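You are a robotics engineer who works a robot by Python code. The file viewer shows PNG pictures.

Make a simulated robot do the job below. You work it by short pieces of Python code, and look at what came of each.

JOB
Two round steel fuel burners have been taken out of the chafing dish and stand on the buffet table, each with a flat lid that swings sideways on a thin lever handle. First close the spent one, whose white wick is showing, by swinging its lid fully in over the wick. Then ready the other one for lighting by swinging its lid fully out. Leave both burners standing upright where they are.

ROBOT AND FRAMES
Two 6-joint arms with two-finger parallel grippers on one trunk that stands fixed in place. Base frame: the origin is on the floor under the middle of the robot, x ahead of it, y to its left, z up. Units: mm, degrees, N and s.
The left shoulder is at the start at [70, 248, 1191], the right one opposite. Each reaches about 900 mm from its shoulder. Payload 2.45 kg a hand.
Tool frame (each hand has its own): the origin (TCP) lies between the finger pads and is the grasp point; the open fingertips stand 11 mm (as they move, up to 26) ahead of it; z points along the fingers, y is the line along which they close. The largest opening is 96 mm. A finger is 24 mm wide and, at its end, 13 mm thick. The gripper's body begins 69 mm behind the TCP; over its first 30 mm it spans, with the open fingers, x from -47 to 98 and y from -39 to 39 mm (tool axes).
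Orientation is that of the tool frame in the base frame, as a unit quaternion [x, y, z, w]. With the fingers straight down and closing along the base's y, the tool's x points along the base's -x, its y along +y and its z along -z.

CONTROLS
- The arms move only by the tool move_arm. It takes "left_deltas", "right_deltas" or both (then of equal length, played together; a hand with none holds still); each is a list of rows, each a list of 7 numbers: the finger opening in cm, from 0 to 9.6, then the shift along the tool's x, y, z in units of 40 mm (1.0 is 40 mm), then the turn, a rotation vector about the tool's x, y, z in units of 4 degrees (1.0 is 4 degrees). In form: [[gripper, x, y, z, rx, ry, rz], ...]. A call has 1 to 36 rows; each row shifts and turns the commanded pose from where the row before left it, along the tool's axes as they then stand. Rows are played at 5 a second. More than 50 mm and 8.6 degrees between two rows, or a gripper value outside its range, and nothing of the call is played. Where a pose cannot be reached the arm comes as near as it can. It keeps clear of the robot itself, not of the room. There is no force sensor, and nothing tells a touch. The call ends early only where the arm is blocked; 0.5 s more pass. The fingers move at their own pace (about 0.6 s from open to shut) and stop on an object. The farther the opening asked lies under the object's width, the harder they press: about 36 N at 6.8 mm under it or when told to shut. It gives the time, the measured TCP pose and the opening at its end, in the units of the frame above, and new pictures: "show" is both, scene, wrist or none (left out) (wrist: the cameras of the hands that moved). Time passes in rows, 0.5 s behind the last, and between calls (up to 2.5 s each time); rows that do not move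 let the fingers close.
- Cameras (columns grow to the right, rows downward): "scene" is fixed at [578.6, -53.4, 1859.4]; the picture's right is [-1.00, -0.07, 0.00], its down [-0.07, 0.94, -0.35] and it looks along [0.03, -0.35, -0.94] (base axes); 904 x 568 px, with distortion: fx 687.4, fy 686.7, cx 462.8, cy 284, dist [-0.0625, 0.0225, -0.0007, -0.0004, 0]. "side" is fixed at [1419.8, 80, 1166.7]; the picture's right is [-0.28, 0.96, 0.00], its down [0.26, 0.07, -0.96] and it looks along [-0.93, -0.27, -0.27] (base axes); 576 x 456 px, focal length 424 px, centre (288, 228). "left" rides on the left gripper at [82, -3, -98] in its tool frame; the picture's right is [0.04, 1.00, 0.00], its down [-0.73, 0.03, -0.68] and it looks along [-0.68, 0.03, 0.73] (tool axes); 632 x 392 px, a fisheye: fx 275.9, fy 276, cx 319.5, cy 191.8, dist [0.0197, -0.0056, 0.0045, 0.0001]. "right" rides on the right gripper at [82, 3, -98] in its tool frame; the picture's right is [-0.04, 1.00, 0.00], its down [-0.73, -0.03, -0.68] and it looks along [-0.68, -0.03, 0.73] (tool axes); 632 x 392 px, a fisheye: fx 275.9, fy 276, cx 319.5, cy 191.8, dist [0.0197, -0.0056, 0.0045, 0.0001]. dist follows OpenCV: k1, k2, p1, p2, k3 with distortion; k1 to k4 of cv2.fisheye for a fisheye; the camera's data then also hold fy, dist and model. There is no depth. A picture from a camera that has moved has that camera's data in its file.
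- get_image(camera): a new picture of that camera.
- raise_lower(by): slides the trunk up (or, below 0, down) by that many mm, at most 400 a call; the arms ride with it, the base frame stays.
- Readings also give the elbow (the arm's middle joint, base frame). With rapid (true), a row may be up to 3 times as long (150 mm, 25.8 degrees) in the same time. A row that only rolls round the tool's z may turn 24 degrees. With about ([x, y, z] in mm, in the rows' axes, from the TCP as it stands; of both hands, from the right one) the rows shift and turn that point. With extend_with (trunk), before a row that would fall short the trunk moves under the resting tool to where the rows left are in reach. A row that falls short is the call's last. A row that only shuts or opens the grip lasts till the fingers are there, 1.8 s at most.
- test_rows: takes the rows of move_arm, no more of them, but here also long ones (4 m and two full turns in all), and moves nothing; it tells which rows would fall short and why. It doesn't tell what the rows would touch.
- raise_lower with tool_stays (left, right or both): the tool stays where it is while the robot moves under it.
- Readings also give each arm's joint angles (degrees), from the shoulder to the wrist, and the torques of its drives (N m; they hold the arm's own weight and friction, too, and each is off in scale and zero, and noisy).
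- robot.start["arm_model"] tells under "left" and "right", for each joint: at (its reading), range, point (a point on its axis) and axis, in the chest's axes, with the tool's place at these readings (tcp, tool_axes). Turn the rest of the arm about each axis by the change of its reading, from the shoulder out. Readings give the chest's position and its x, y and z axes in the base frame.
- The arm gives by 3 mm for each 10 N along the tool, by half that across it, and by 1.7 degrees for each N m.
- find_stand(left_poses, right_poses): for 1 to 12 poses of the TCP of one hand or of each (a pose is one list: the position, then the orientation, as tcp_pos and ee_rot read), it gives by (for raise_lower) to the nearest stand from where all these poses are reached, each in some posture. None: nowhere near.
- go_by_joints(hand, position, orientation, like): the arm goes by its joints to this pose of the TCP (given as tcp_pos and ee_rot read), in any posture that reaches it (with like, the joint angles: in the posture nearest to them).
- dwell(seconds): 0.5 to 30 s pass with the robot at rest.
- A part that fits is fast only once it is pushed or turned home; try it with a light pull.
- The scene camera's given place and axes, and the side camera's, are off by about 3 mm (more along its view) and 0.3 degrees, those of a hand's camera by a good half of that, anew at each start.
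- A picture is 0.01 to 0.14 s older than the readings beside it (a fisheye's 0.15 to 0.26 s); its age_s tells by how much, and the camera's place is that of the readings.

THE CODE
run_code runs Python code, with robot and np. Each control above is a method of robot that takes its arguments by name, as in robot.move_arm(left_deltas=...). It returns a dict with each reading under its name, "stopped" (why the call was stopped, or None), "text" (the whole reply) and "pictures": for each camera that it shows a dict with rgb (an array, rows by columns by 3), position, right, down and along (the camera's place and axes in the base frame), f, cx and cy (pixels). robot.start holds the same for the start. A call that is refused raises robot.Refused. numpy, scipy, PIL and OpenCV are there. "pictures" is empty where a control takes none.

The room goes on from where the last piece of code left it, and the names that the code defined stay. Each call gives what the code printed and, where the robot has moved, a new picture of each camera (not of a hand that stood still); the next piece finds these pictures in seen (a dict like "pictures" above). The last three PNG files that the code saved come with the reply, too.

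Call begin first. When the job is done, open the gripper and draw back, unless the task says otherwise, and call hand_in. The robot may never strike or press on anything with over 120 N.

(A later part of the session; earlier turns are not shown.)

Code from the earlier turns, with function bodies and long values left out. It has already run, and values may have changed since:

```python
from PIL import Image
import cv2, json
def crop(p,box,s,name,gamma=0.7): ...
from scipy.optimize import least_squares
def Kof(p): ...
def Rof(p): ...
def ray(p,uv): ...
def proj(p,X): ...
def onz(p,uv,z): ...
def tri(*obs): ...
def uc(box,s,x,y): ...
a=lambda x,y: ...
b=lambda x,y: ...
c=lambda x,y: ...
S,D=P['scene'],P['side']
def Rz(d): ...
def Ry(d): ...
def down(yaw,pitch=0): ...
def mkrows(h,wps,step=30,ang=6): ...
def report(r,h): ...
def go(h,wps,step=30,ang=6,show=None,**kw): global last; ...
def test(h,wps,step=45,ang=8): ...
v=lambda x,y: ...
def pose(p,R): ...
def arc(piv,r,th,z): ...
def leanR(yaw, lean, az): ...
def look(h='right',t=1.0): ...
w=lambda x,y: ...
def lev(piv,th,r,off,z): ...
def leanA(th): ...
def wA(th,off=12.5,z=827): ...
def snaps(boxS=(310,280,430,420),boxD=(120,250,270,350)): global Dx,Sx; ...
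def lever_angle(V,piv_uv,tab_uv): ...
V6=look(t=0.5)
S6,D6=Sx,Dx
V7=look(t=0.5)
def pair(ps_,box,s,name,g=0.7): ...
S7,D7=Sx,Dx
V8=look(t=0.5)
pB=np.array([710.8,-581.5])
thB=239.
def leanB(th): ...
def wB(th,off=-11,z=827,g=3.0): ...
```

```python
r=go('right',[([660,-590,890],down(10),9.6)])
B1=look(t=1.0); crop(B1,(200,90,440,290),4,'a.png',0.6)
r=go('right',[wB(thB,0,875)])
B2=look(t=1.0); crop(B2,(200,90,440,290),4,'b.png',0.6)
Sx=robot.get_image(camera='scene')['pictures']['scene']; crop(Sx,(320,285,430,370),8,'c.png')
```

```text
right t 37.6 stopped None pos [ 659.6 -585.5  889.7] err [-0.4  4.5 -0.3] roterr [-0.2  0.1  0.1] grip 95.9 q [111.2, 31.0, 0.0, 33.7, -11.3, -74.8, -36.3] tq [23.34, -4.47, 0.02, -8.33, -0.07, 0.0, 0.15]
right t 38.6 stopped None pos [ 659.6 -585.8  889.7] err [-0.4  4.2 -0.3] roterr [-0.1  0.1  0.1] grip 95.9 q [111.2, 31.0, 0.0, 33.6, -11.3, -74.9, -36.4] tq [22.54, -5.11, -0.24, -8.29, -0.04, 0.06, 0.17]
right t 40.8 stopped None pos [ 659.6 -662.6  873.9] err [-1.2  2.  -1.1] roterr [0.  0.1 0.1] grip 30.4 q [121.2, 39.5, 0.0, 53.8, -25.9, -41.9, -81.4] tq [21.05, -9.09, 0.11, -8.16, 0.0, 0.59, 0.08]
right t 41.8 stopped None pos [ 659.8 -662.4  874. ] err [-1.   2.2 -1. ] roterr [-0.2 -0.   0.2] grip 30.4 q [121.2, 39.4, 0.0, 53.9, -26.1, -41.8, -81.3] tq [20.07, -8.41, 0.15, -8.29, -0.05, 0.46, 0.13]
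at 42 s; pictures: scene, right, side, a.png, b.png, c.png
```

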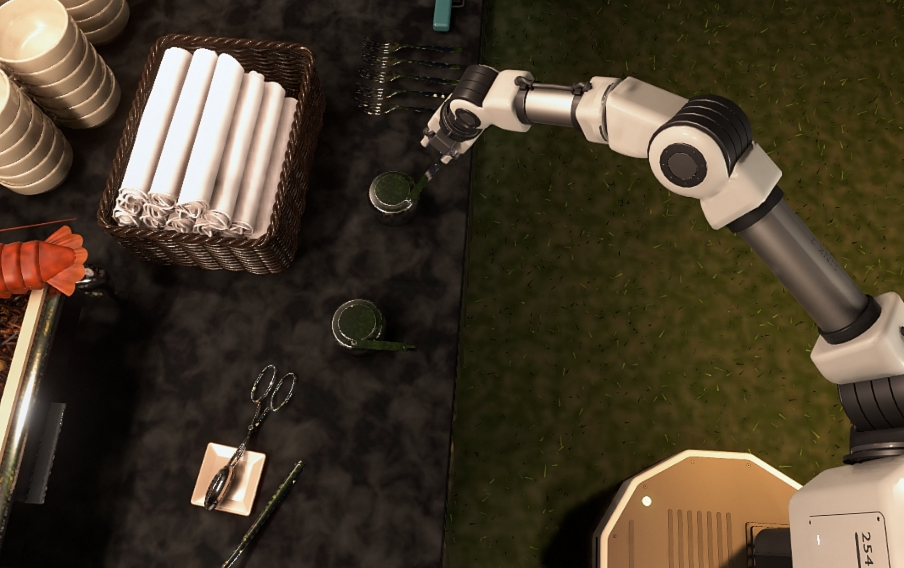

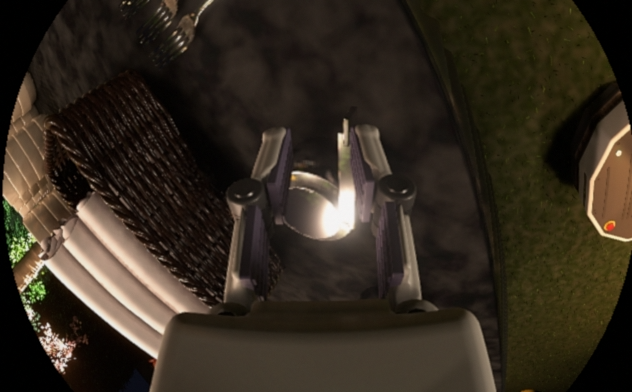

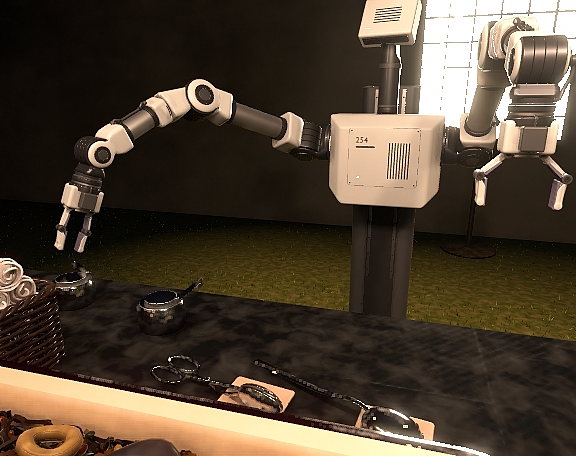

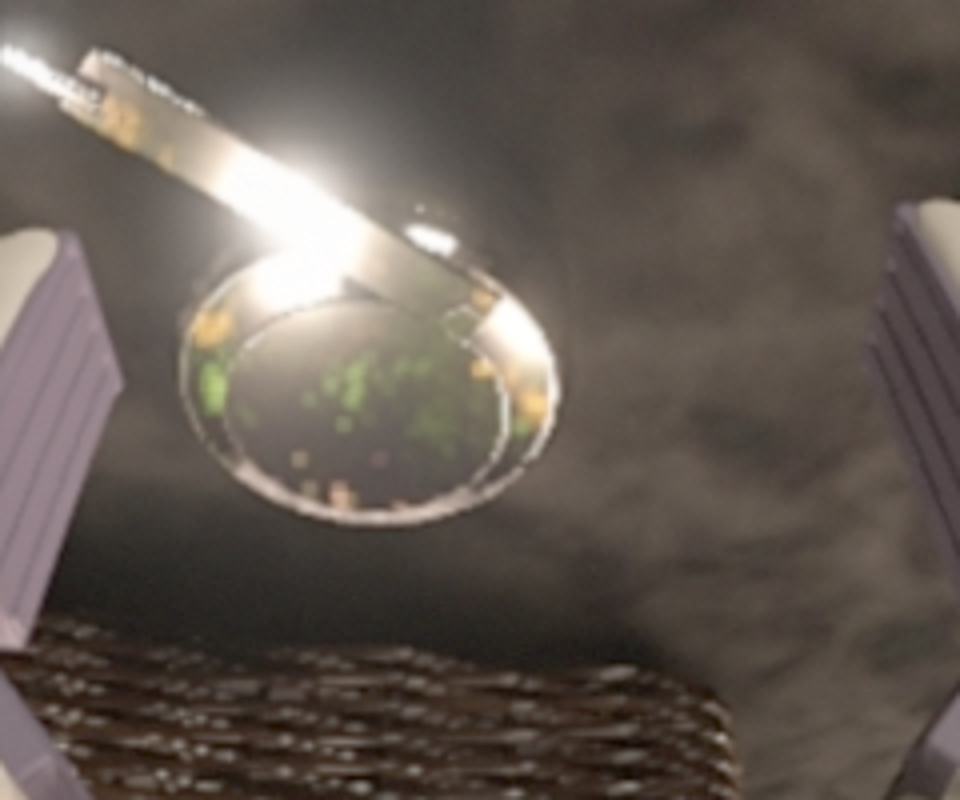

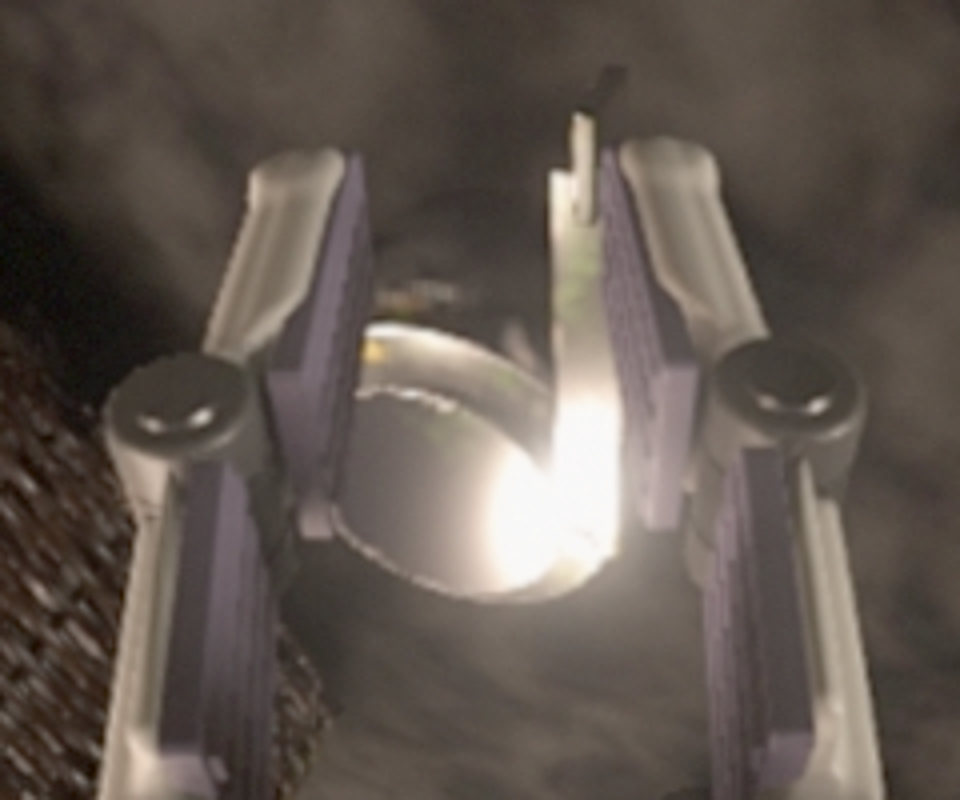

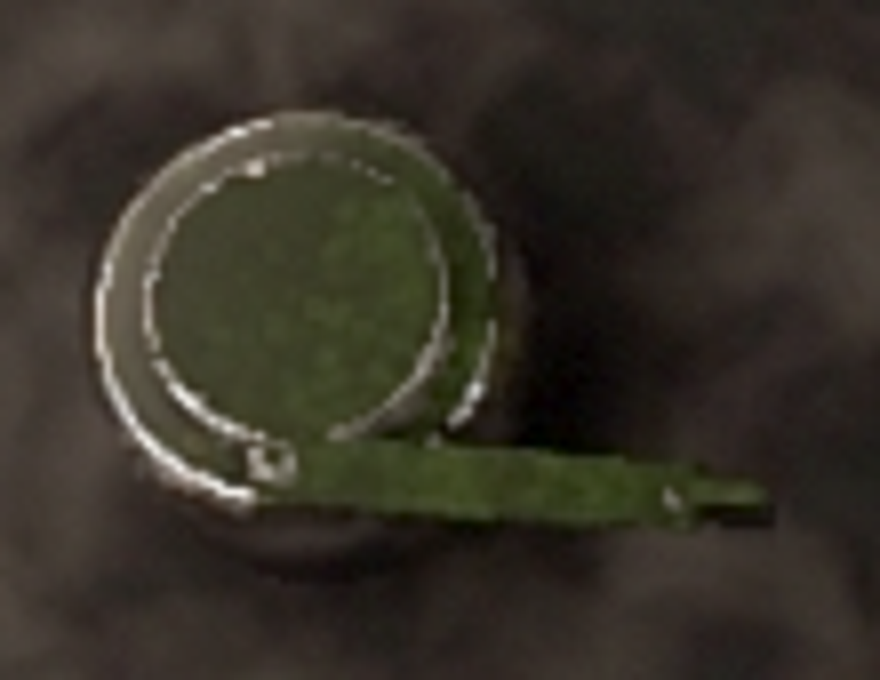

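```python
k=lambda x,y:uc((200,90),4,x,y)
print('piv',tri((B1,k(460,322)),(S,b(505,485))), onz(B1,k(460,322),817), onz(S,b(505,485),818))
print('tab end',tri((B1,k(3,52)),(B2,k(582,115))), tri((B1,k(3,52)),(B2,k(582,115)),(S,b(770,140)),(D,c(168,103))))
print('tab start',tri((B1,k(97,100)),(B2,k(585,218))))
print(onz(B2,[k(582,115),k(585,218)],822), onz(B1,[k(3,52),k(97,100)],822))
```

```text
piv (array([ 711.4, -583.8,  817.4]), [0.3, 0.3]) [ 711.9 -583.9  817. ] [ 711.1 -583.3  818. ]
tab end (array([ 659. , -667.8,  823.6]), [0.1, 0.1]) (array([ 659.2, -667. ,  824.1]), [0.9, 1.0, 2.5, 2.3])
tab start (array([ 667.8, -651.6,  822.7]), [0.3, 0.3])
[[ 659.9 -667.3  822. ]
 [ 668.6 -651.3  822. ]] [[ 659.6 -668.4  822. ]
 [ 667.8 -651.8  822. ]]
at 42 s; pictures: none, as the robot has not moved
```

```python
pB=np.array([711.6,-585.0]); thB=238.1
pf,Rf,_=wB(thB,-2,827)
r=go('right',[(pf-Rf[:,2]*45,Rf,3.0),(pf,Rf,3.0)],step=8)
B3=look(t=0.5); crop(B3,(200,110,440,310),4,'a.png',0.6); snaps((345,140,465,240),(30,230,150,320))
```

```text
right t 44.1 stopped None pos [ 658.2 -663.6  827.7] err [-0.4  2.7  0.7] roterr [-0.  0.  0.] grip 30.4 q [115.6, 39.5, 0.0, 52.9, -22.3, -37.9, -82.4] tq [21.21, -6.49, 0.32, -7.89, -0.19, 0.56, 0.15]
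right t 44.6 stopped None pos [ 658.1 -663.6  827.6] err [-0.5  2.7  0.6] roterr [-0.  0.  0.] grip 30.4 q [115.6, 39.5, 0.0, 53.0, -22.3, -37.9, -82.4] tq [20.58, -6.94, 0.0, -7.85, -0.13, 0.56, 0.22]
at 45 s; pictures: scene, right, side, a.png, b.png, c.png
```

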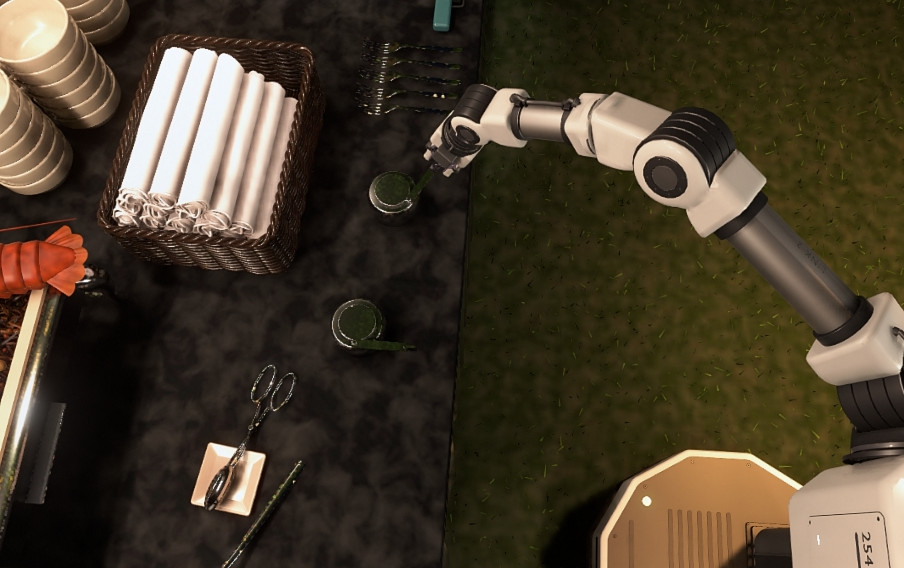

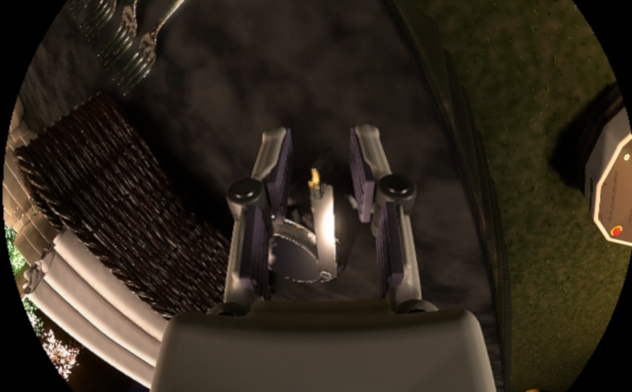

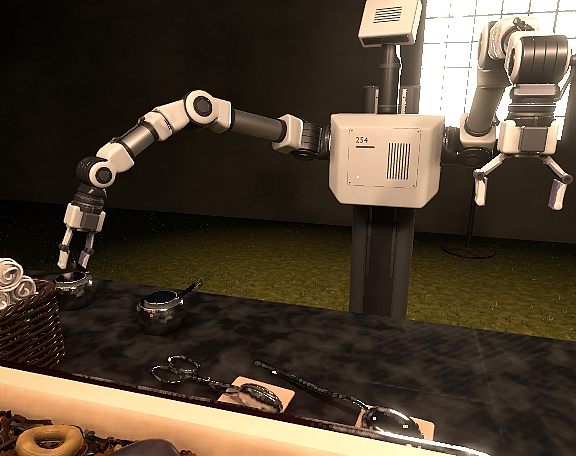

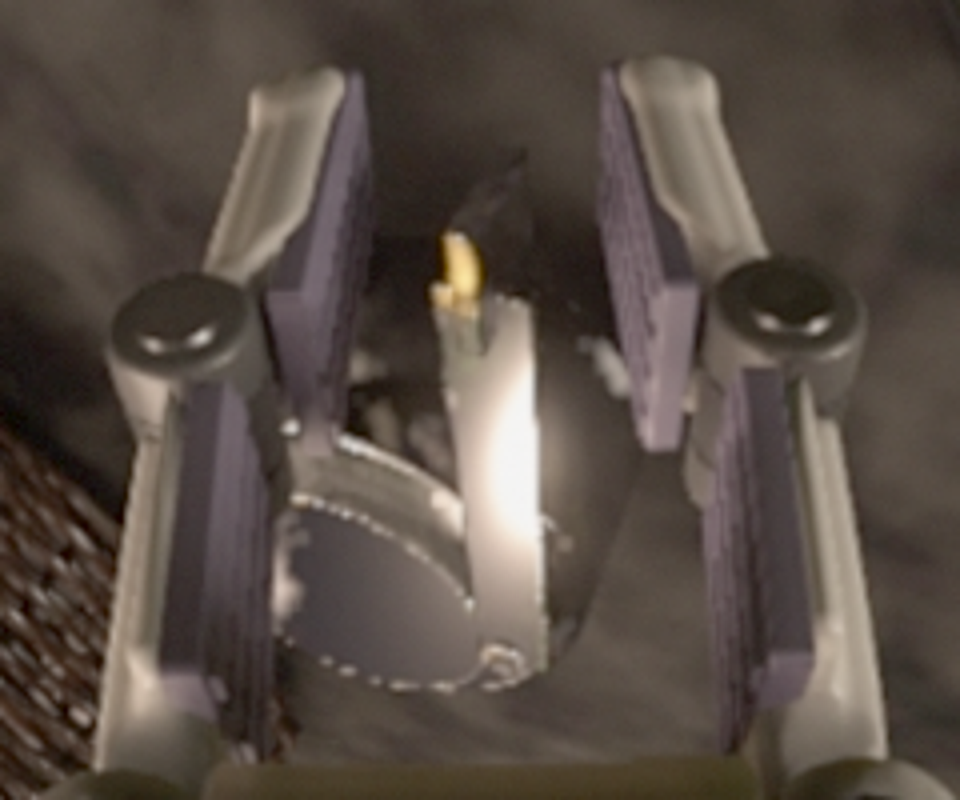

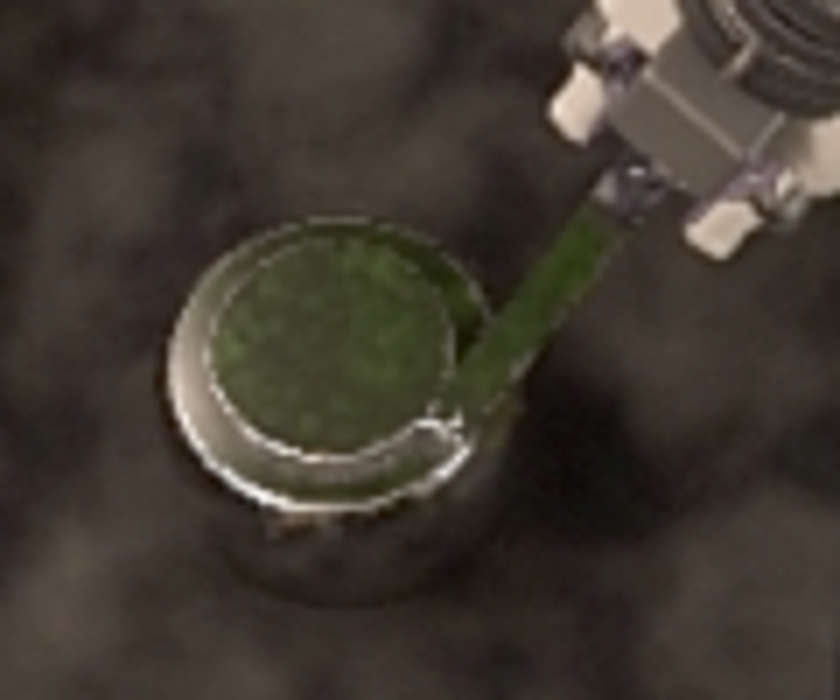

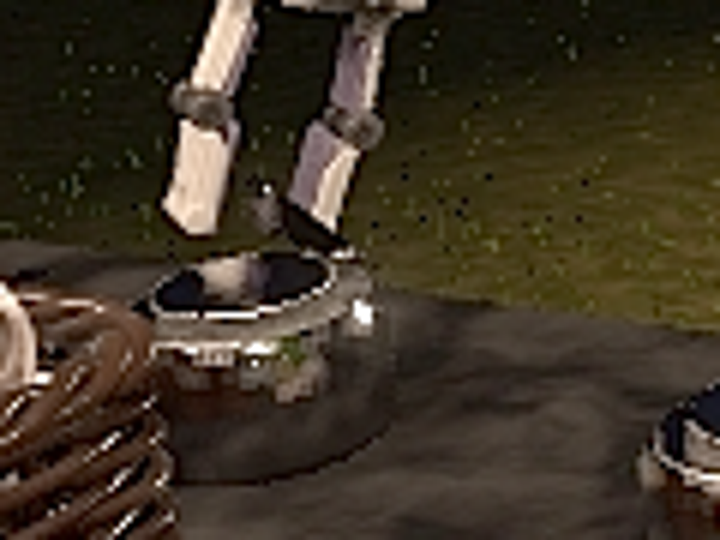

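```python
def wB(th,off=-12,z=827,g=3.0): return (lev(pB,th,98,off,z),leanR(th-180,leanB(th),-33),g)
r=go('right',[wB(thB)]+[wB(t) for t in np.arange(237,212.9,-2)],step=4)
B4=look(t=0.5); crop(B4,(200,110,440,310),4,'a.png',0.6); snaps((345,140,465,240),(30,230,150,320))
```

```text
right t 48.9 stopped None pos [ 622.8 -624.9  825.1] err [-0.1  3.4 -1.9] roterr [0.  0.  0.1] grip 30.4 q [121.9, 40.2, 0.0, 63.7, -29.2, -40.8, -50.7] tq [19.46, -8.6, -0.1, -7.19, 0.01, 0.2, 0.12]
right t 49.4 stopped None pos [ 622.8 -624.9  825.1] err [-0.1  3.4 -1.9] roterr [0.  0.  0.1] grip 30.4 q [121.9, 40.2, 0.0, 63.7, -29.2, -40.8, -50.7] tq [20.11, -8.42, 0.17, -6.87, -0.07, 0.35, 0.11]
at 49 s; pictures: scene, right, side, a.png, b.png, c.png
```

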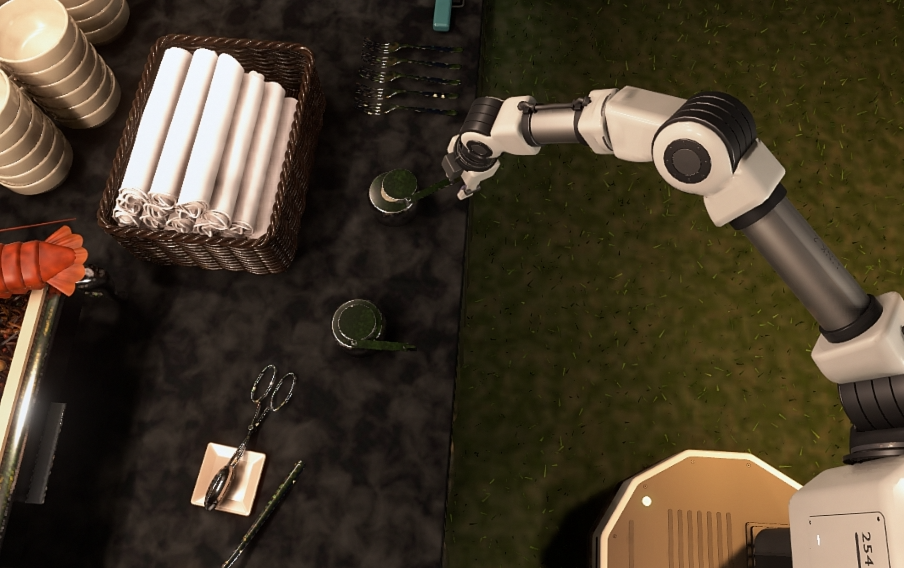

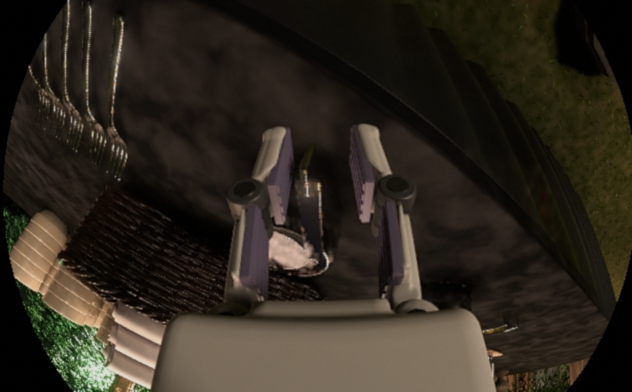

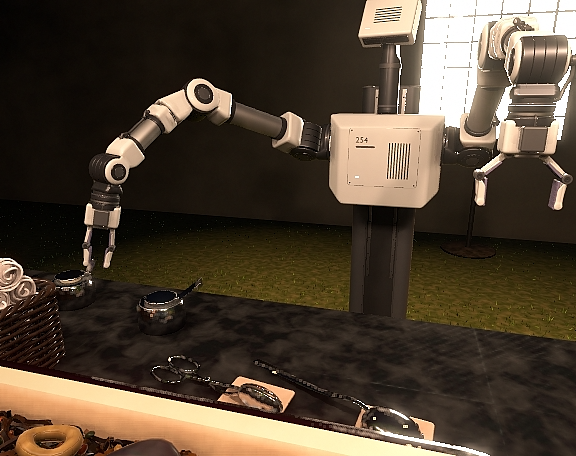

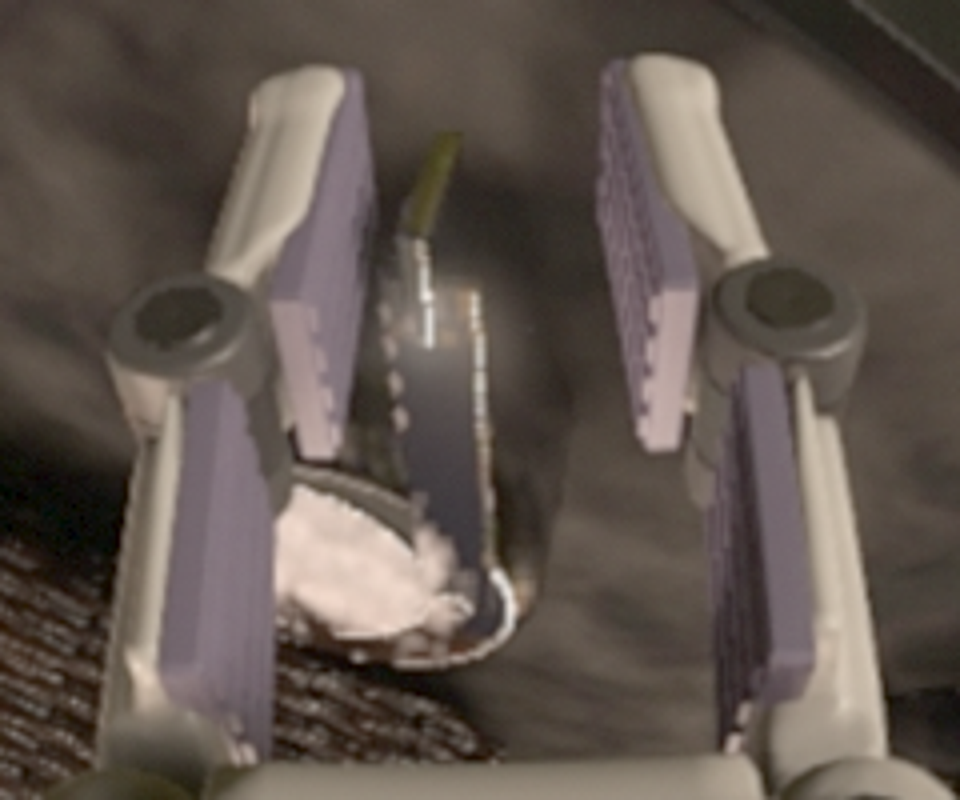

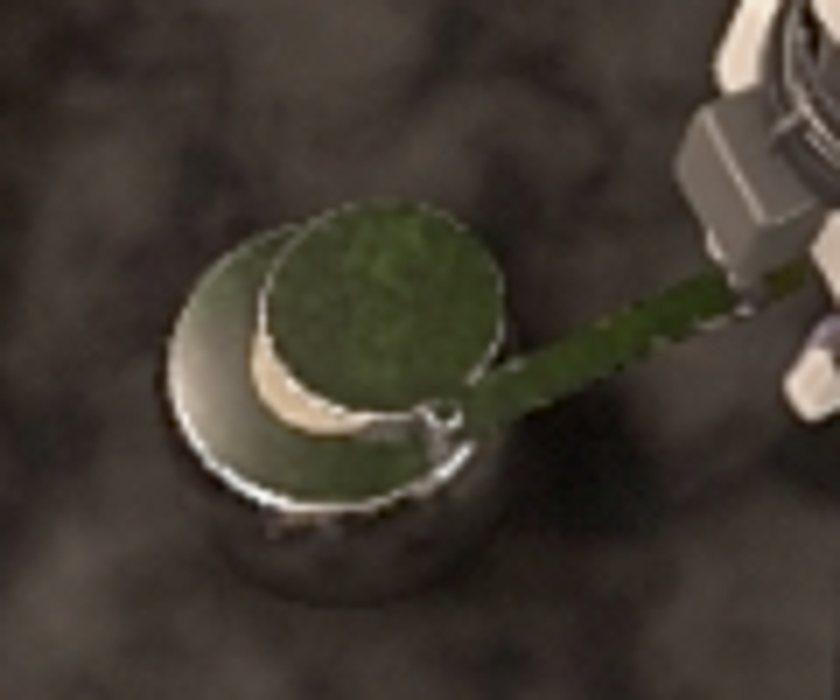

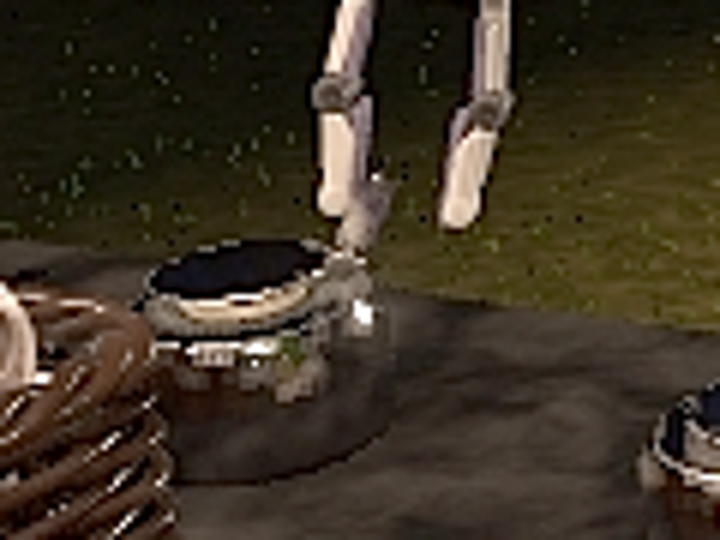

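```python
r=go('right',[wB(t,off=-9) for t in np.arange(210,159.9,-2)],step=5)
B5=look(t=0.5); crop(B5,(200,110,440,310),4,'a.png',0.6); snaps((345,140,465,240),(30,230,150,320))
```

```text
right t 55.1 stopped None pos [ 622.3 -539.8  827.7] err [-0.3  3.2  0.7] roterr [-0.1  0.1  0.2] grip 30.4 q [119.3, 32.0, 0.0, 62.1, -18.6, -54.6, 2.2] tq [21.78, -6.47, -0.53, -7.02, 0.01, 0.06, 0.08]
right t 55.6 stopped None pos [ 622.3 -539.8  827.6] err [-0.3  3.2  0.6] roterr [-0.1  0.1  0.3] grip 30.4 q [119.3, 32.0, 0.0, 62.1, -18.6, -54.6, 2.1] tq [21.73, -6.42, -0.3, -7.44, 0.04, 0.01, 0.1]
at 56 s; pictures: scene, right, side, a.png, b.png, c.png
```

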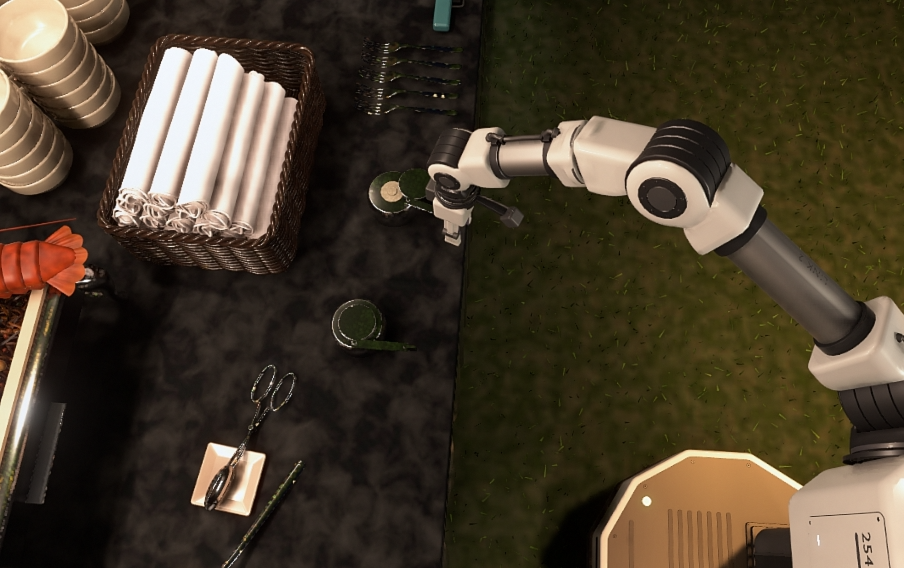

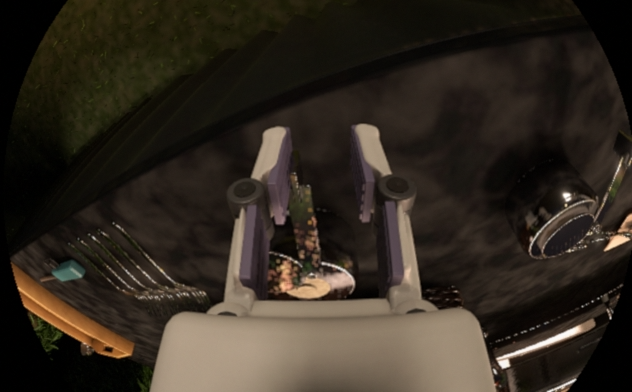

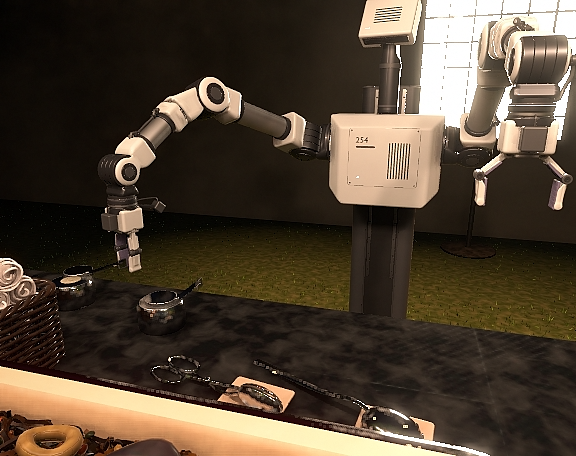

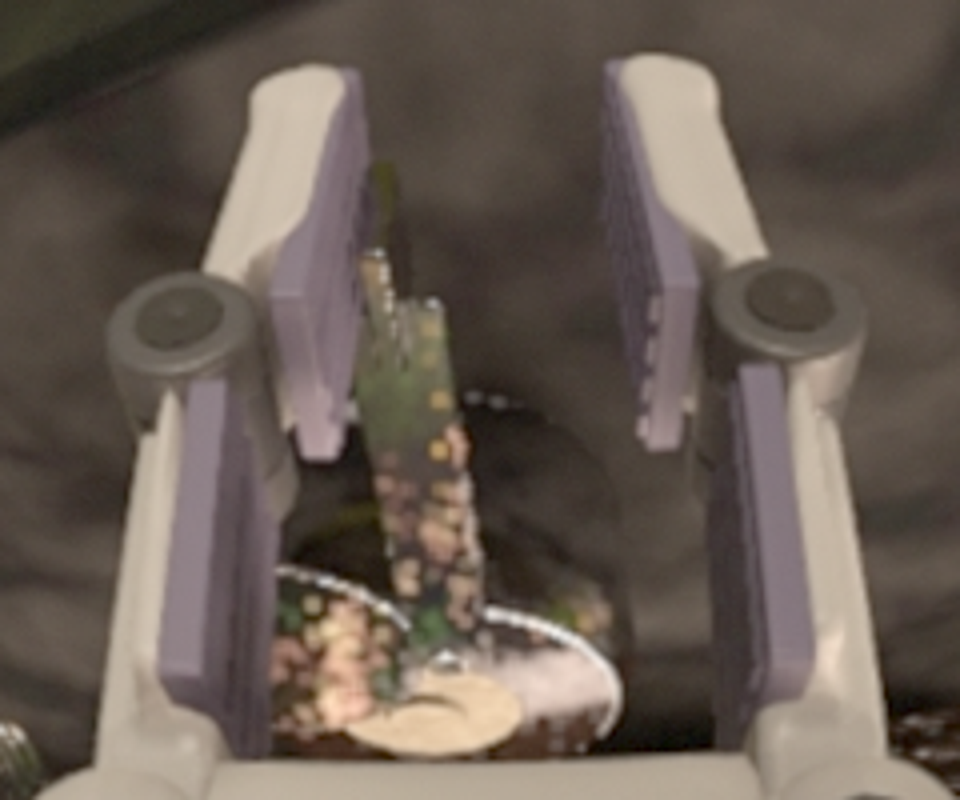

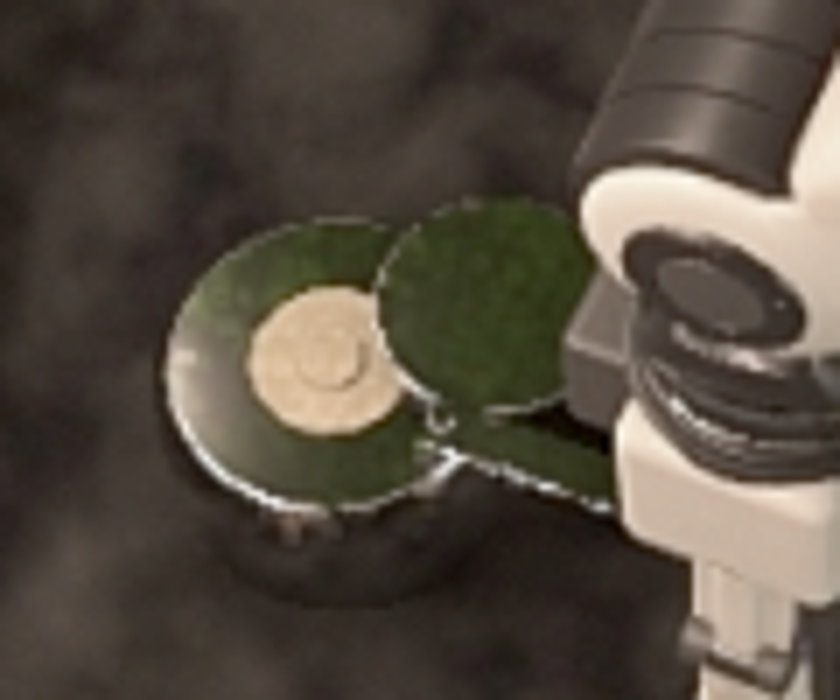

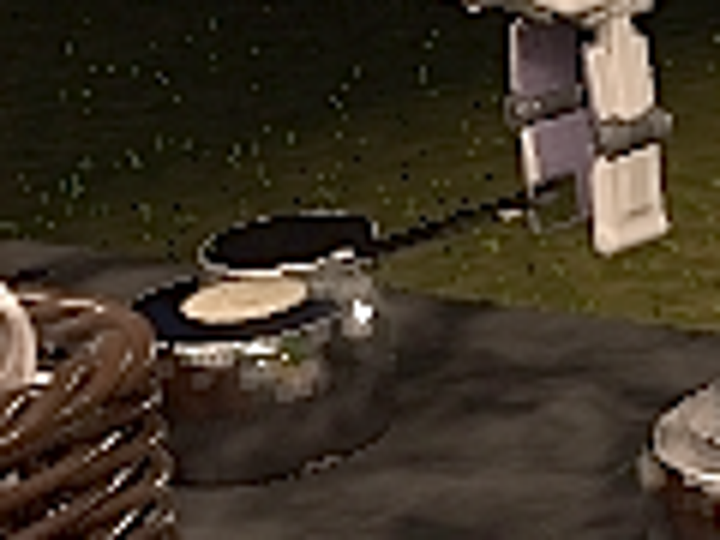

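```python
def wick_fit(p,c0=(392,191)):
    # fit the left part of the wick outline (known size) -> centre in px
    im=p['rgb'].astype(np.float32).mean(2); s=8
    x0,y0=int(c0[0])-20,int(c0[1])-20
    sub=cv2.resize(im[y0:y0+40,x0:x0+40],None,fx=s,fy=s,interpolation=cv2.INTER_CUBIC)
    pts=[]
    for an in np.radians(np.arange(75,280,5)):
        rr=np.arange(6,15,0.1); xs=(c0[0]-x0+0.5+rr*np.cos(an))*s; ys=(c0[1]-y0+0.5+rr*np.sin(an))*s
        vals=sub[ys.astype(int),xs.astype(int)]; g=np.convolve(vals,[1]*5+[0]+[-1]*5,'valid'); i=np.argmin(g)+5
        pts.append((c0[0]+rr[i]*np.cos(an),c0[1]+rr[i]*np.sin(an)))
    X=onz(p,pts,814)[:,:2]
    f=least_squares(lambda q:np.linalg.norm(X-q,axis=1)-20.3,X.mean(0),loss='soft_l1',f_scale=0.5)
    return f.x
w0=wick_fit(Sx); print(np.round(w0,2).tolist())
hist=[(160,Sx,Dx,B5)]
th=160
while th>144:
    r=go('right',[wB(t,off=-9) for t in np.arange(th-1,th-4.1,-1)],step=5,show='both'); th-=4
    Sx=robot.get_image(camera='scene')['pictures']['scene']
    d=wick_fit(Sx)-w0; print(th,np.round(d,2).tolist()); hist.append((th,Sx,None,r['pictures']['right']))
    if np.linalg.norm(d)>1.0: break
pair([h[1] for h in hist[-3:]],(360,160,440,230),6,'b.png'); pair([h[3] for h in hist[-3:]],(260,150,370,305),4,'a.png')
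```

```text
[739.79, -600.99]
right t 56.7 stopped None pos [ 625.7 -535.   827. ] err [-0.   1.9  0. ] roterr [ 0.2 -0.2 -0. ] grip 30.4 q [119.4, 31.4, 0.0, 62.7, -18.1, -54.0, 6.8] tq [21.15, -6.9, 0.0, -7.38, 0.1, -0.07, 0.2]
156 [0.01, 0.01]
right t 57.9 stopped None pos [ 629.9 -527.8  826.9] err [ 0.6  3.2 -0.1] roterr [0.  0.  0.2] grip 30.4 q [119.0, 30.5, 0.0, 62.1, -17.5, -54.4, 10.9] tq [22.01, -6.4, -0.23, -6.81, 0.07, 0.04, 0.13]
152 [0.02, -0.0]
right t 59.2 stopped None pos [ 633.6 -522.2  826.9] err [ 0.3  3.2 -0.1] roterr [-0.  -0.1  0.1] grip 30.4 q [118.6, 29.7, 0.0, 61.7, -16.9, -54.5, 15.3] tq [21.61, -6.43, -0.11, -6.93, 0.08, 0.16, 0.17]
148 [-0.03, 0.81]
right t 60.3 stopped None pos [ 637.5 -517.3  827.3] err [-0.1  2.8  0.3] roterr [0.1 0.2 0.1] grip 30.4 q [117.9, 28.8, 0.0, 60.6, -15.9, -55.2, 19.1] tq [22.04, -5.7, 0.02, -7.98, 0.13, 0.14, 0.2]
144 [0.12, 1.38]
at 60 s; pictures: scene, right, side, b.png, a.png
```

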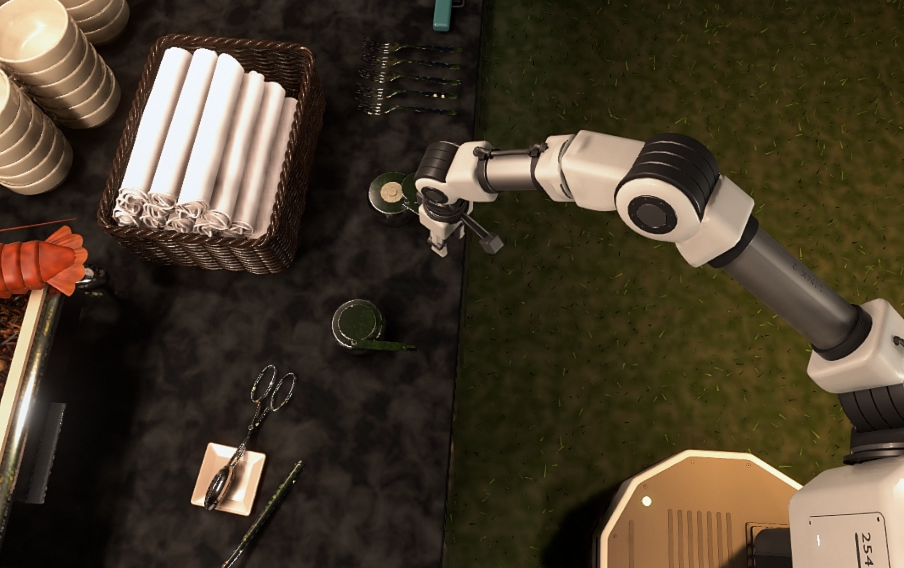

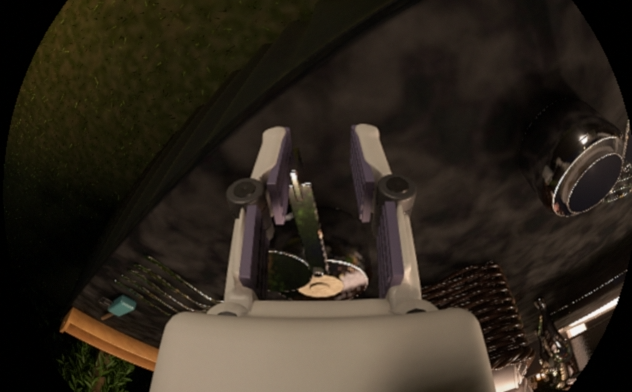

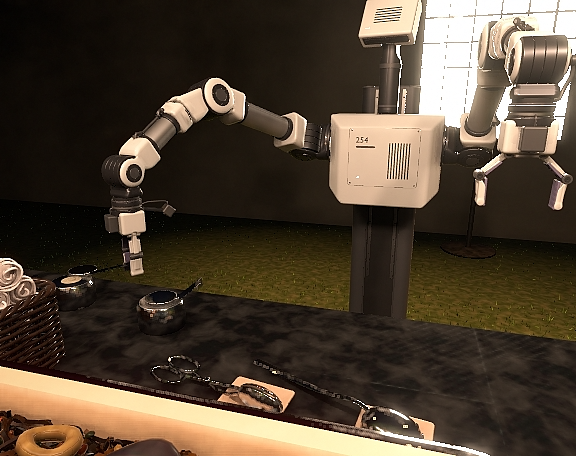

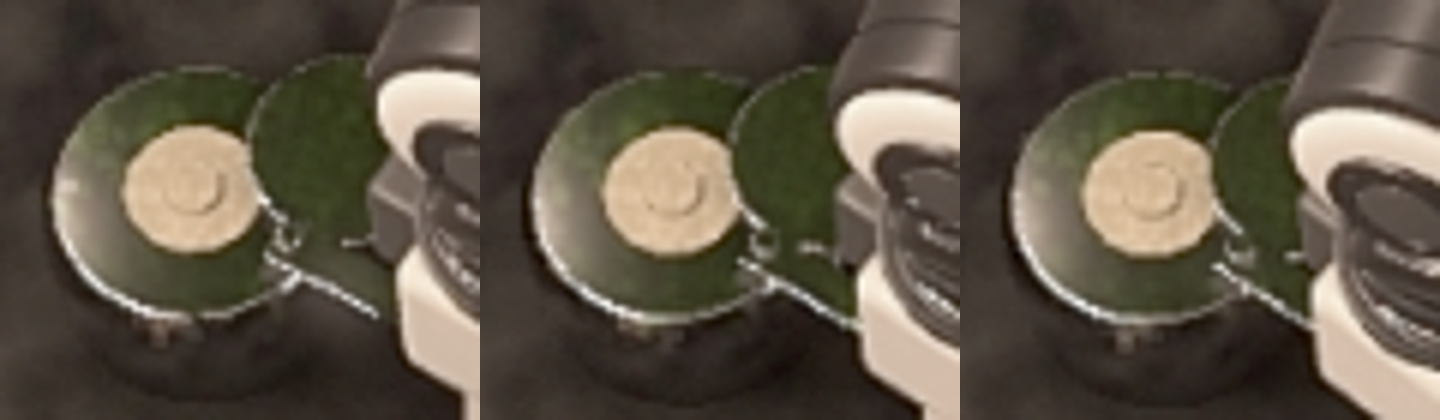

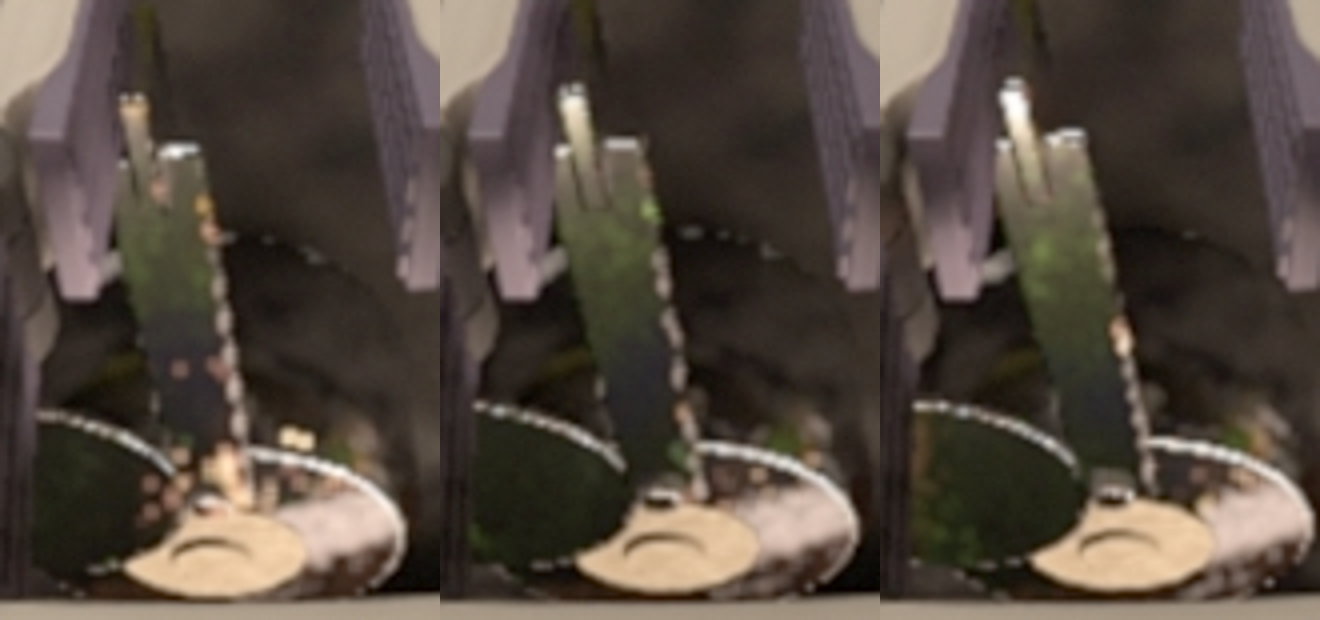

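```python
r=go('right',[wB(144,off=2)],step=4)
r=go('right',[wB(144,off=2,z=890)],step=15)
r=go('right',[([660,-570,895],down(-10),9.6)])
F1=look(t=1.0); crop(F1,(170,70,440,290),4,'a.png',0.6)
r=go('right',[([500,-450,1000],down(0),9.6)])
robot.dwell(seconds=2)
Sx=robot.get_image(camera='scene')['pictures']['scene']; Dx=robot.get_image(camera='side')['pictures']['side']
crop(Sx,(345,140,485,260),7,'b.png'); crop(Sx,(320,285,430,370),8,'c.png')
print(wick_fit(Sx))
```

```text
right t 61.3 stopped None pos [ 630.8 -525.5  826.2] err [-0.3  3.5 -0.8] roterr [0.1 0.1 0.1] grip 30.4 q [118.6, 30.2, 0.0, 61.6, -17.1, -54.7, 18.8] tq [22.32, -6.19, -0.41, -6.57, -0.09, 0.04, 0.15]
right t 62.8 stopped None pos [ 631.4 -526.9  889.5] err [ 0.3  2.1 -0.5] roterr [0.1 0.1 0.1] grip 30.4 q [125.0, 30.2, 0.0, 61.4, -19.2, -61.0, 19.9] tq [20.95, -6.71, -0.21, -7.82, 0.1, -0.04, 0.15]
right t 64.4 stopped None pos [ 661.4 -566.2  893.6] err [ 1.4  3.8 -1.4] roterr [0.1 0.3 0.1] grip 96.3 q [114.3, 30.0, 0.0, 39.2, -12.3, -72.6, -14.1] tq [22.65, -5.32, 0.03, -8.18, 0.09, -0.04, 0.2]
right t 65.4 stopped None pos [ 661.6 -566.1  893.7] err [ 1.6  3.9 -1.3] roterr [0.1 0.2 0. ] grip 96.3 q [114.3, 29.9, 0.0, 39.3, -12.4, -72.5, -14.0] tq [22.91, -5.46, 0.11, -7.42, 0.03, 0.0, 0.1]
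right t 67.4 stopped None pos [ 499.5 -444.8  999.4] err [-0.5  5.2 -0.6] roterr [-0.2  0.  -0.1] grip 96.3 q [158.6, 34.1, 0.0, 100.3, -37.3, -60.0, 7.0] tq [14.24, -10.79, -0.62, -6.38, 0.05, -0.02, 0.19]
[ 739.9 -599.6]
at 69 s; pictures: scene, right, side, a.png, b.png, c.png
```

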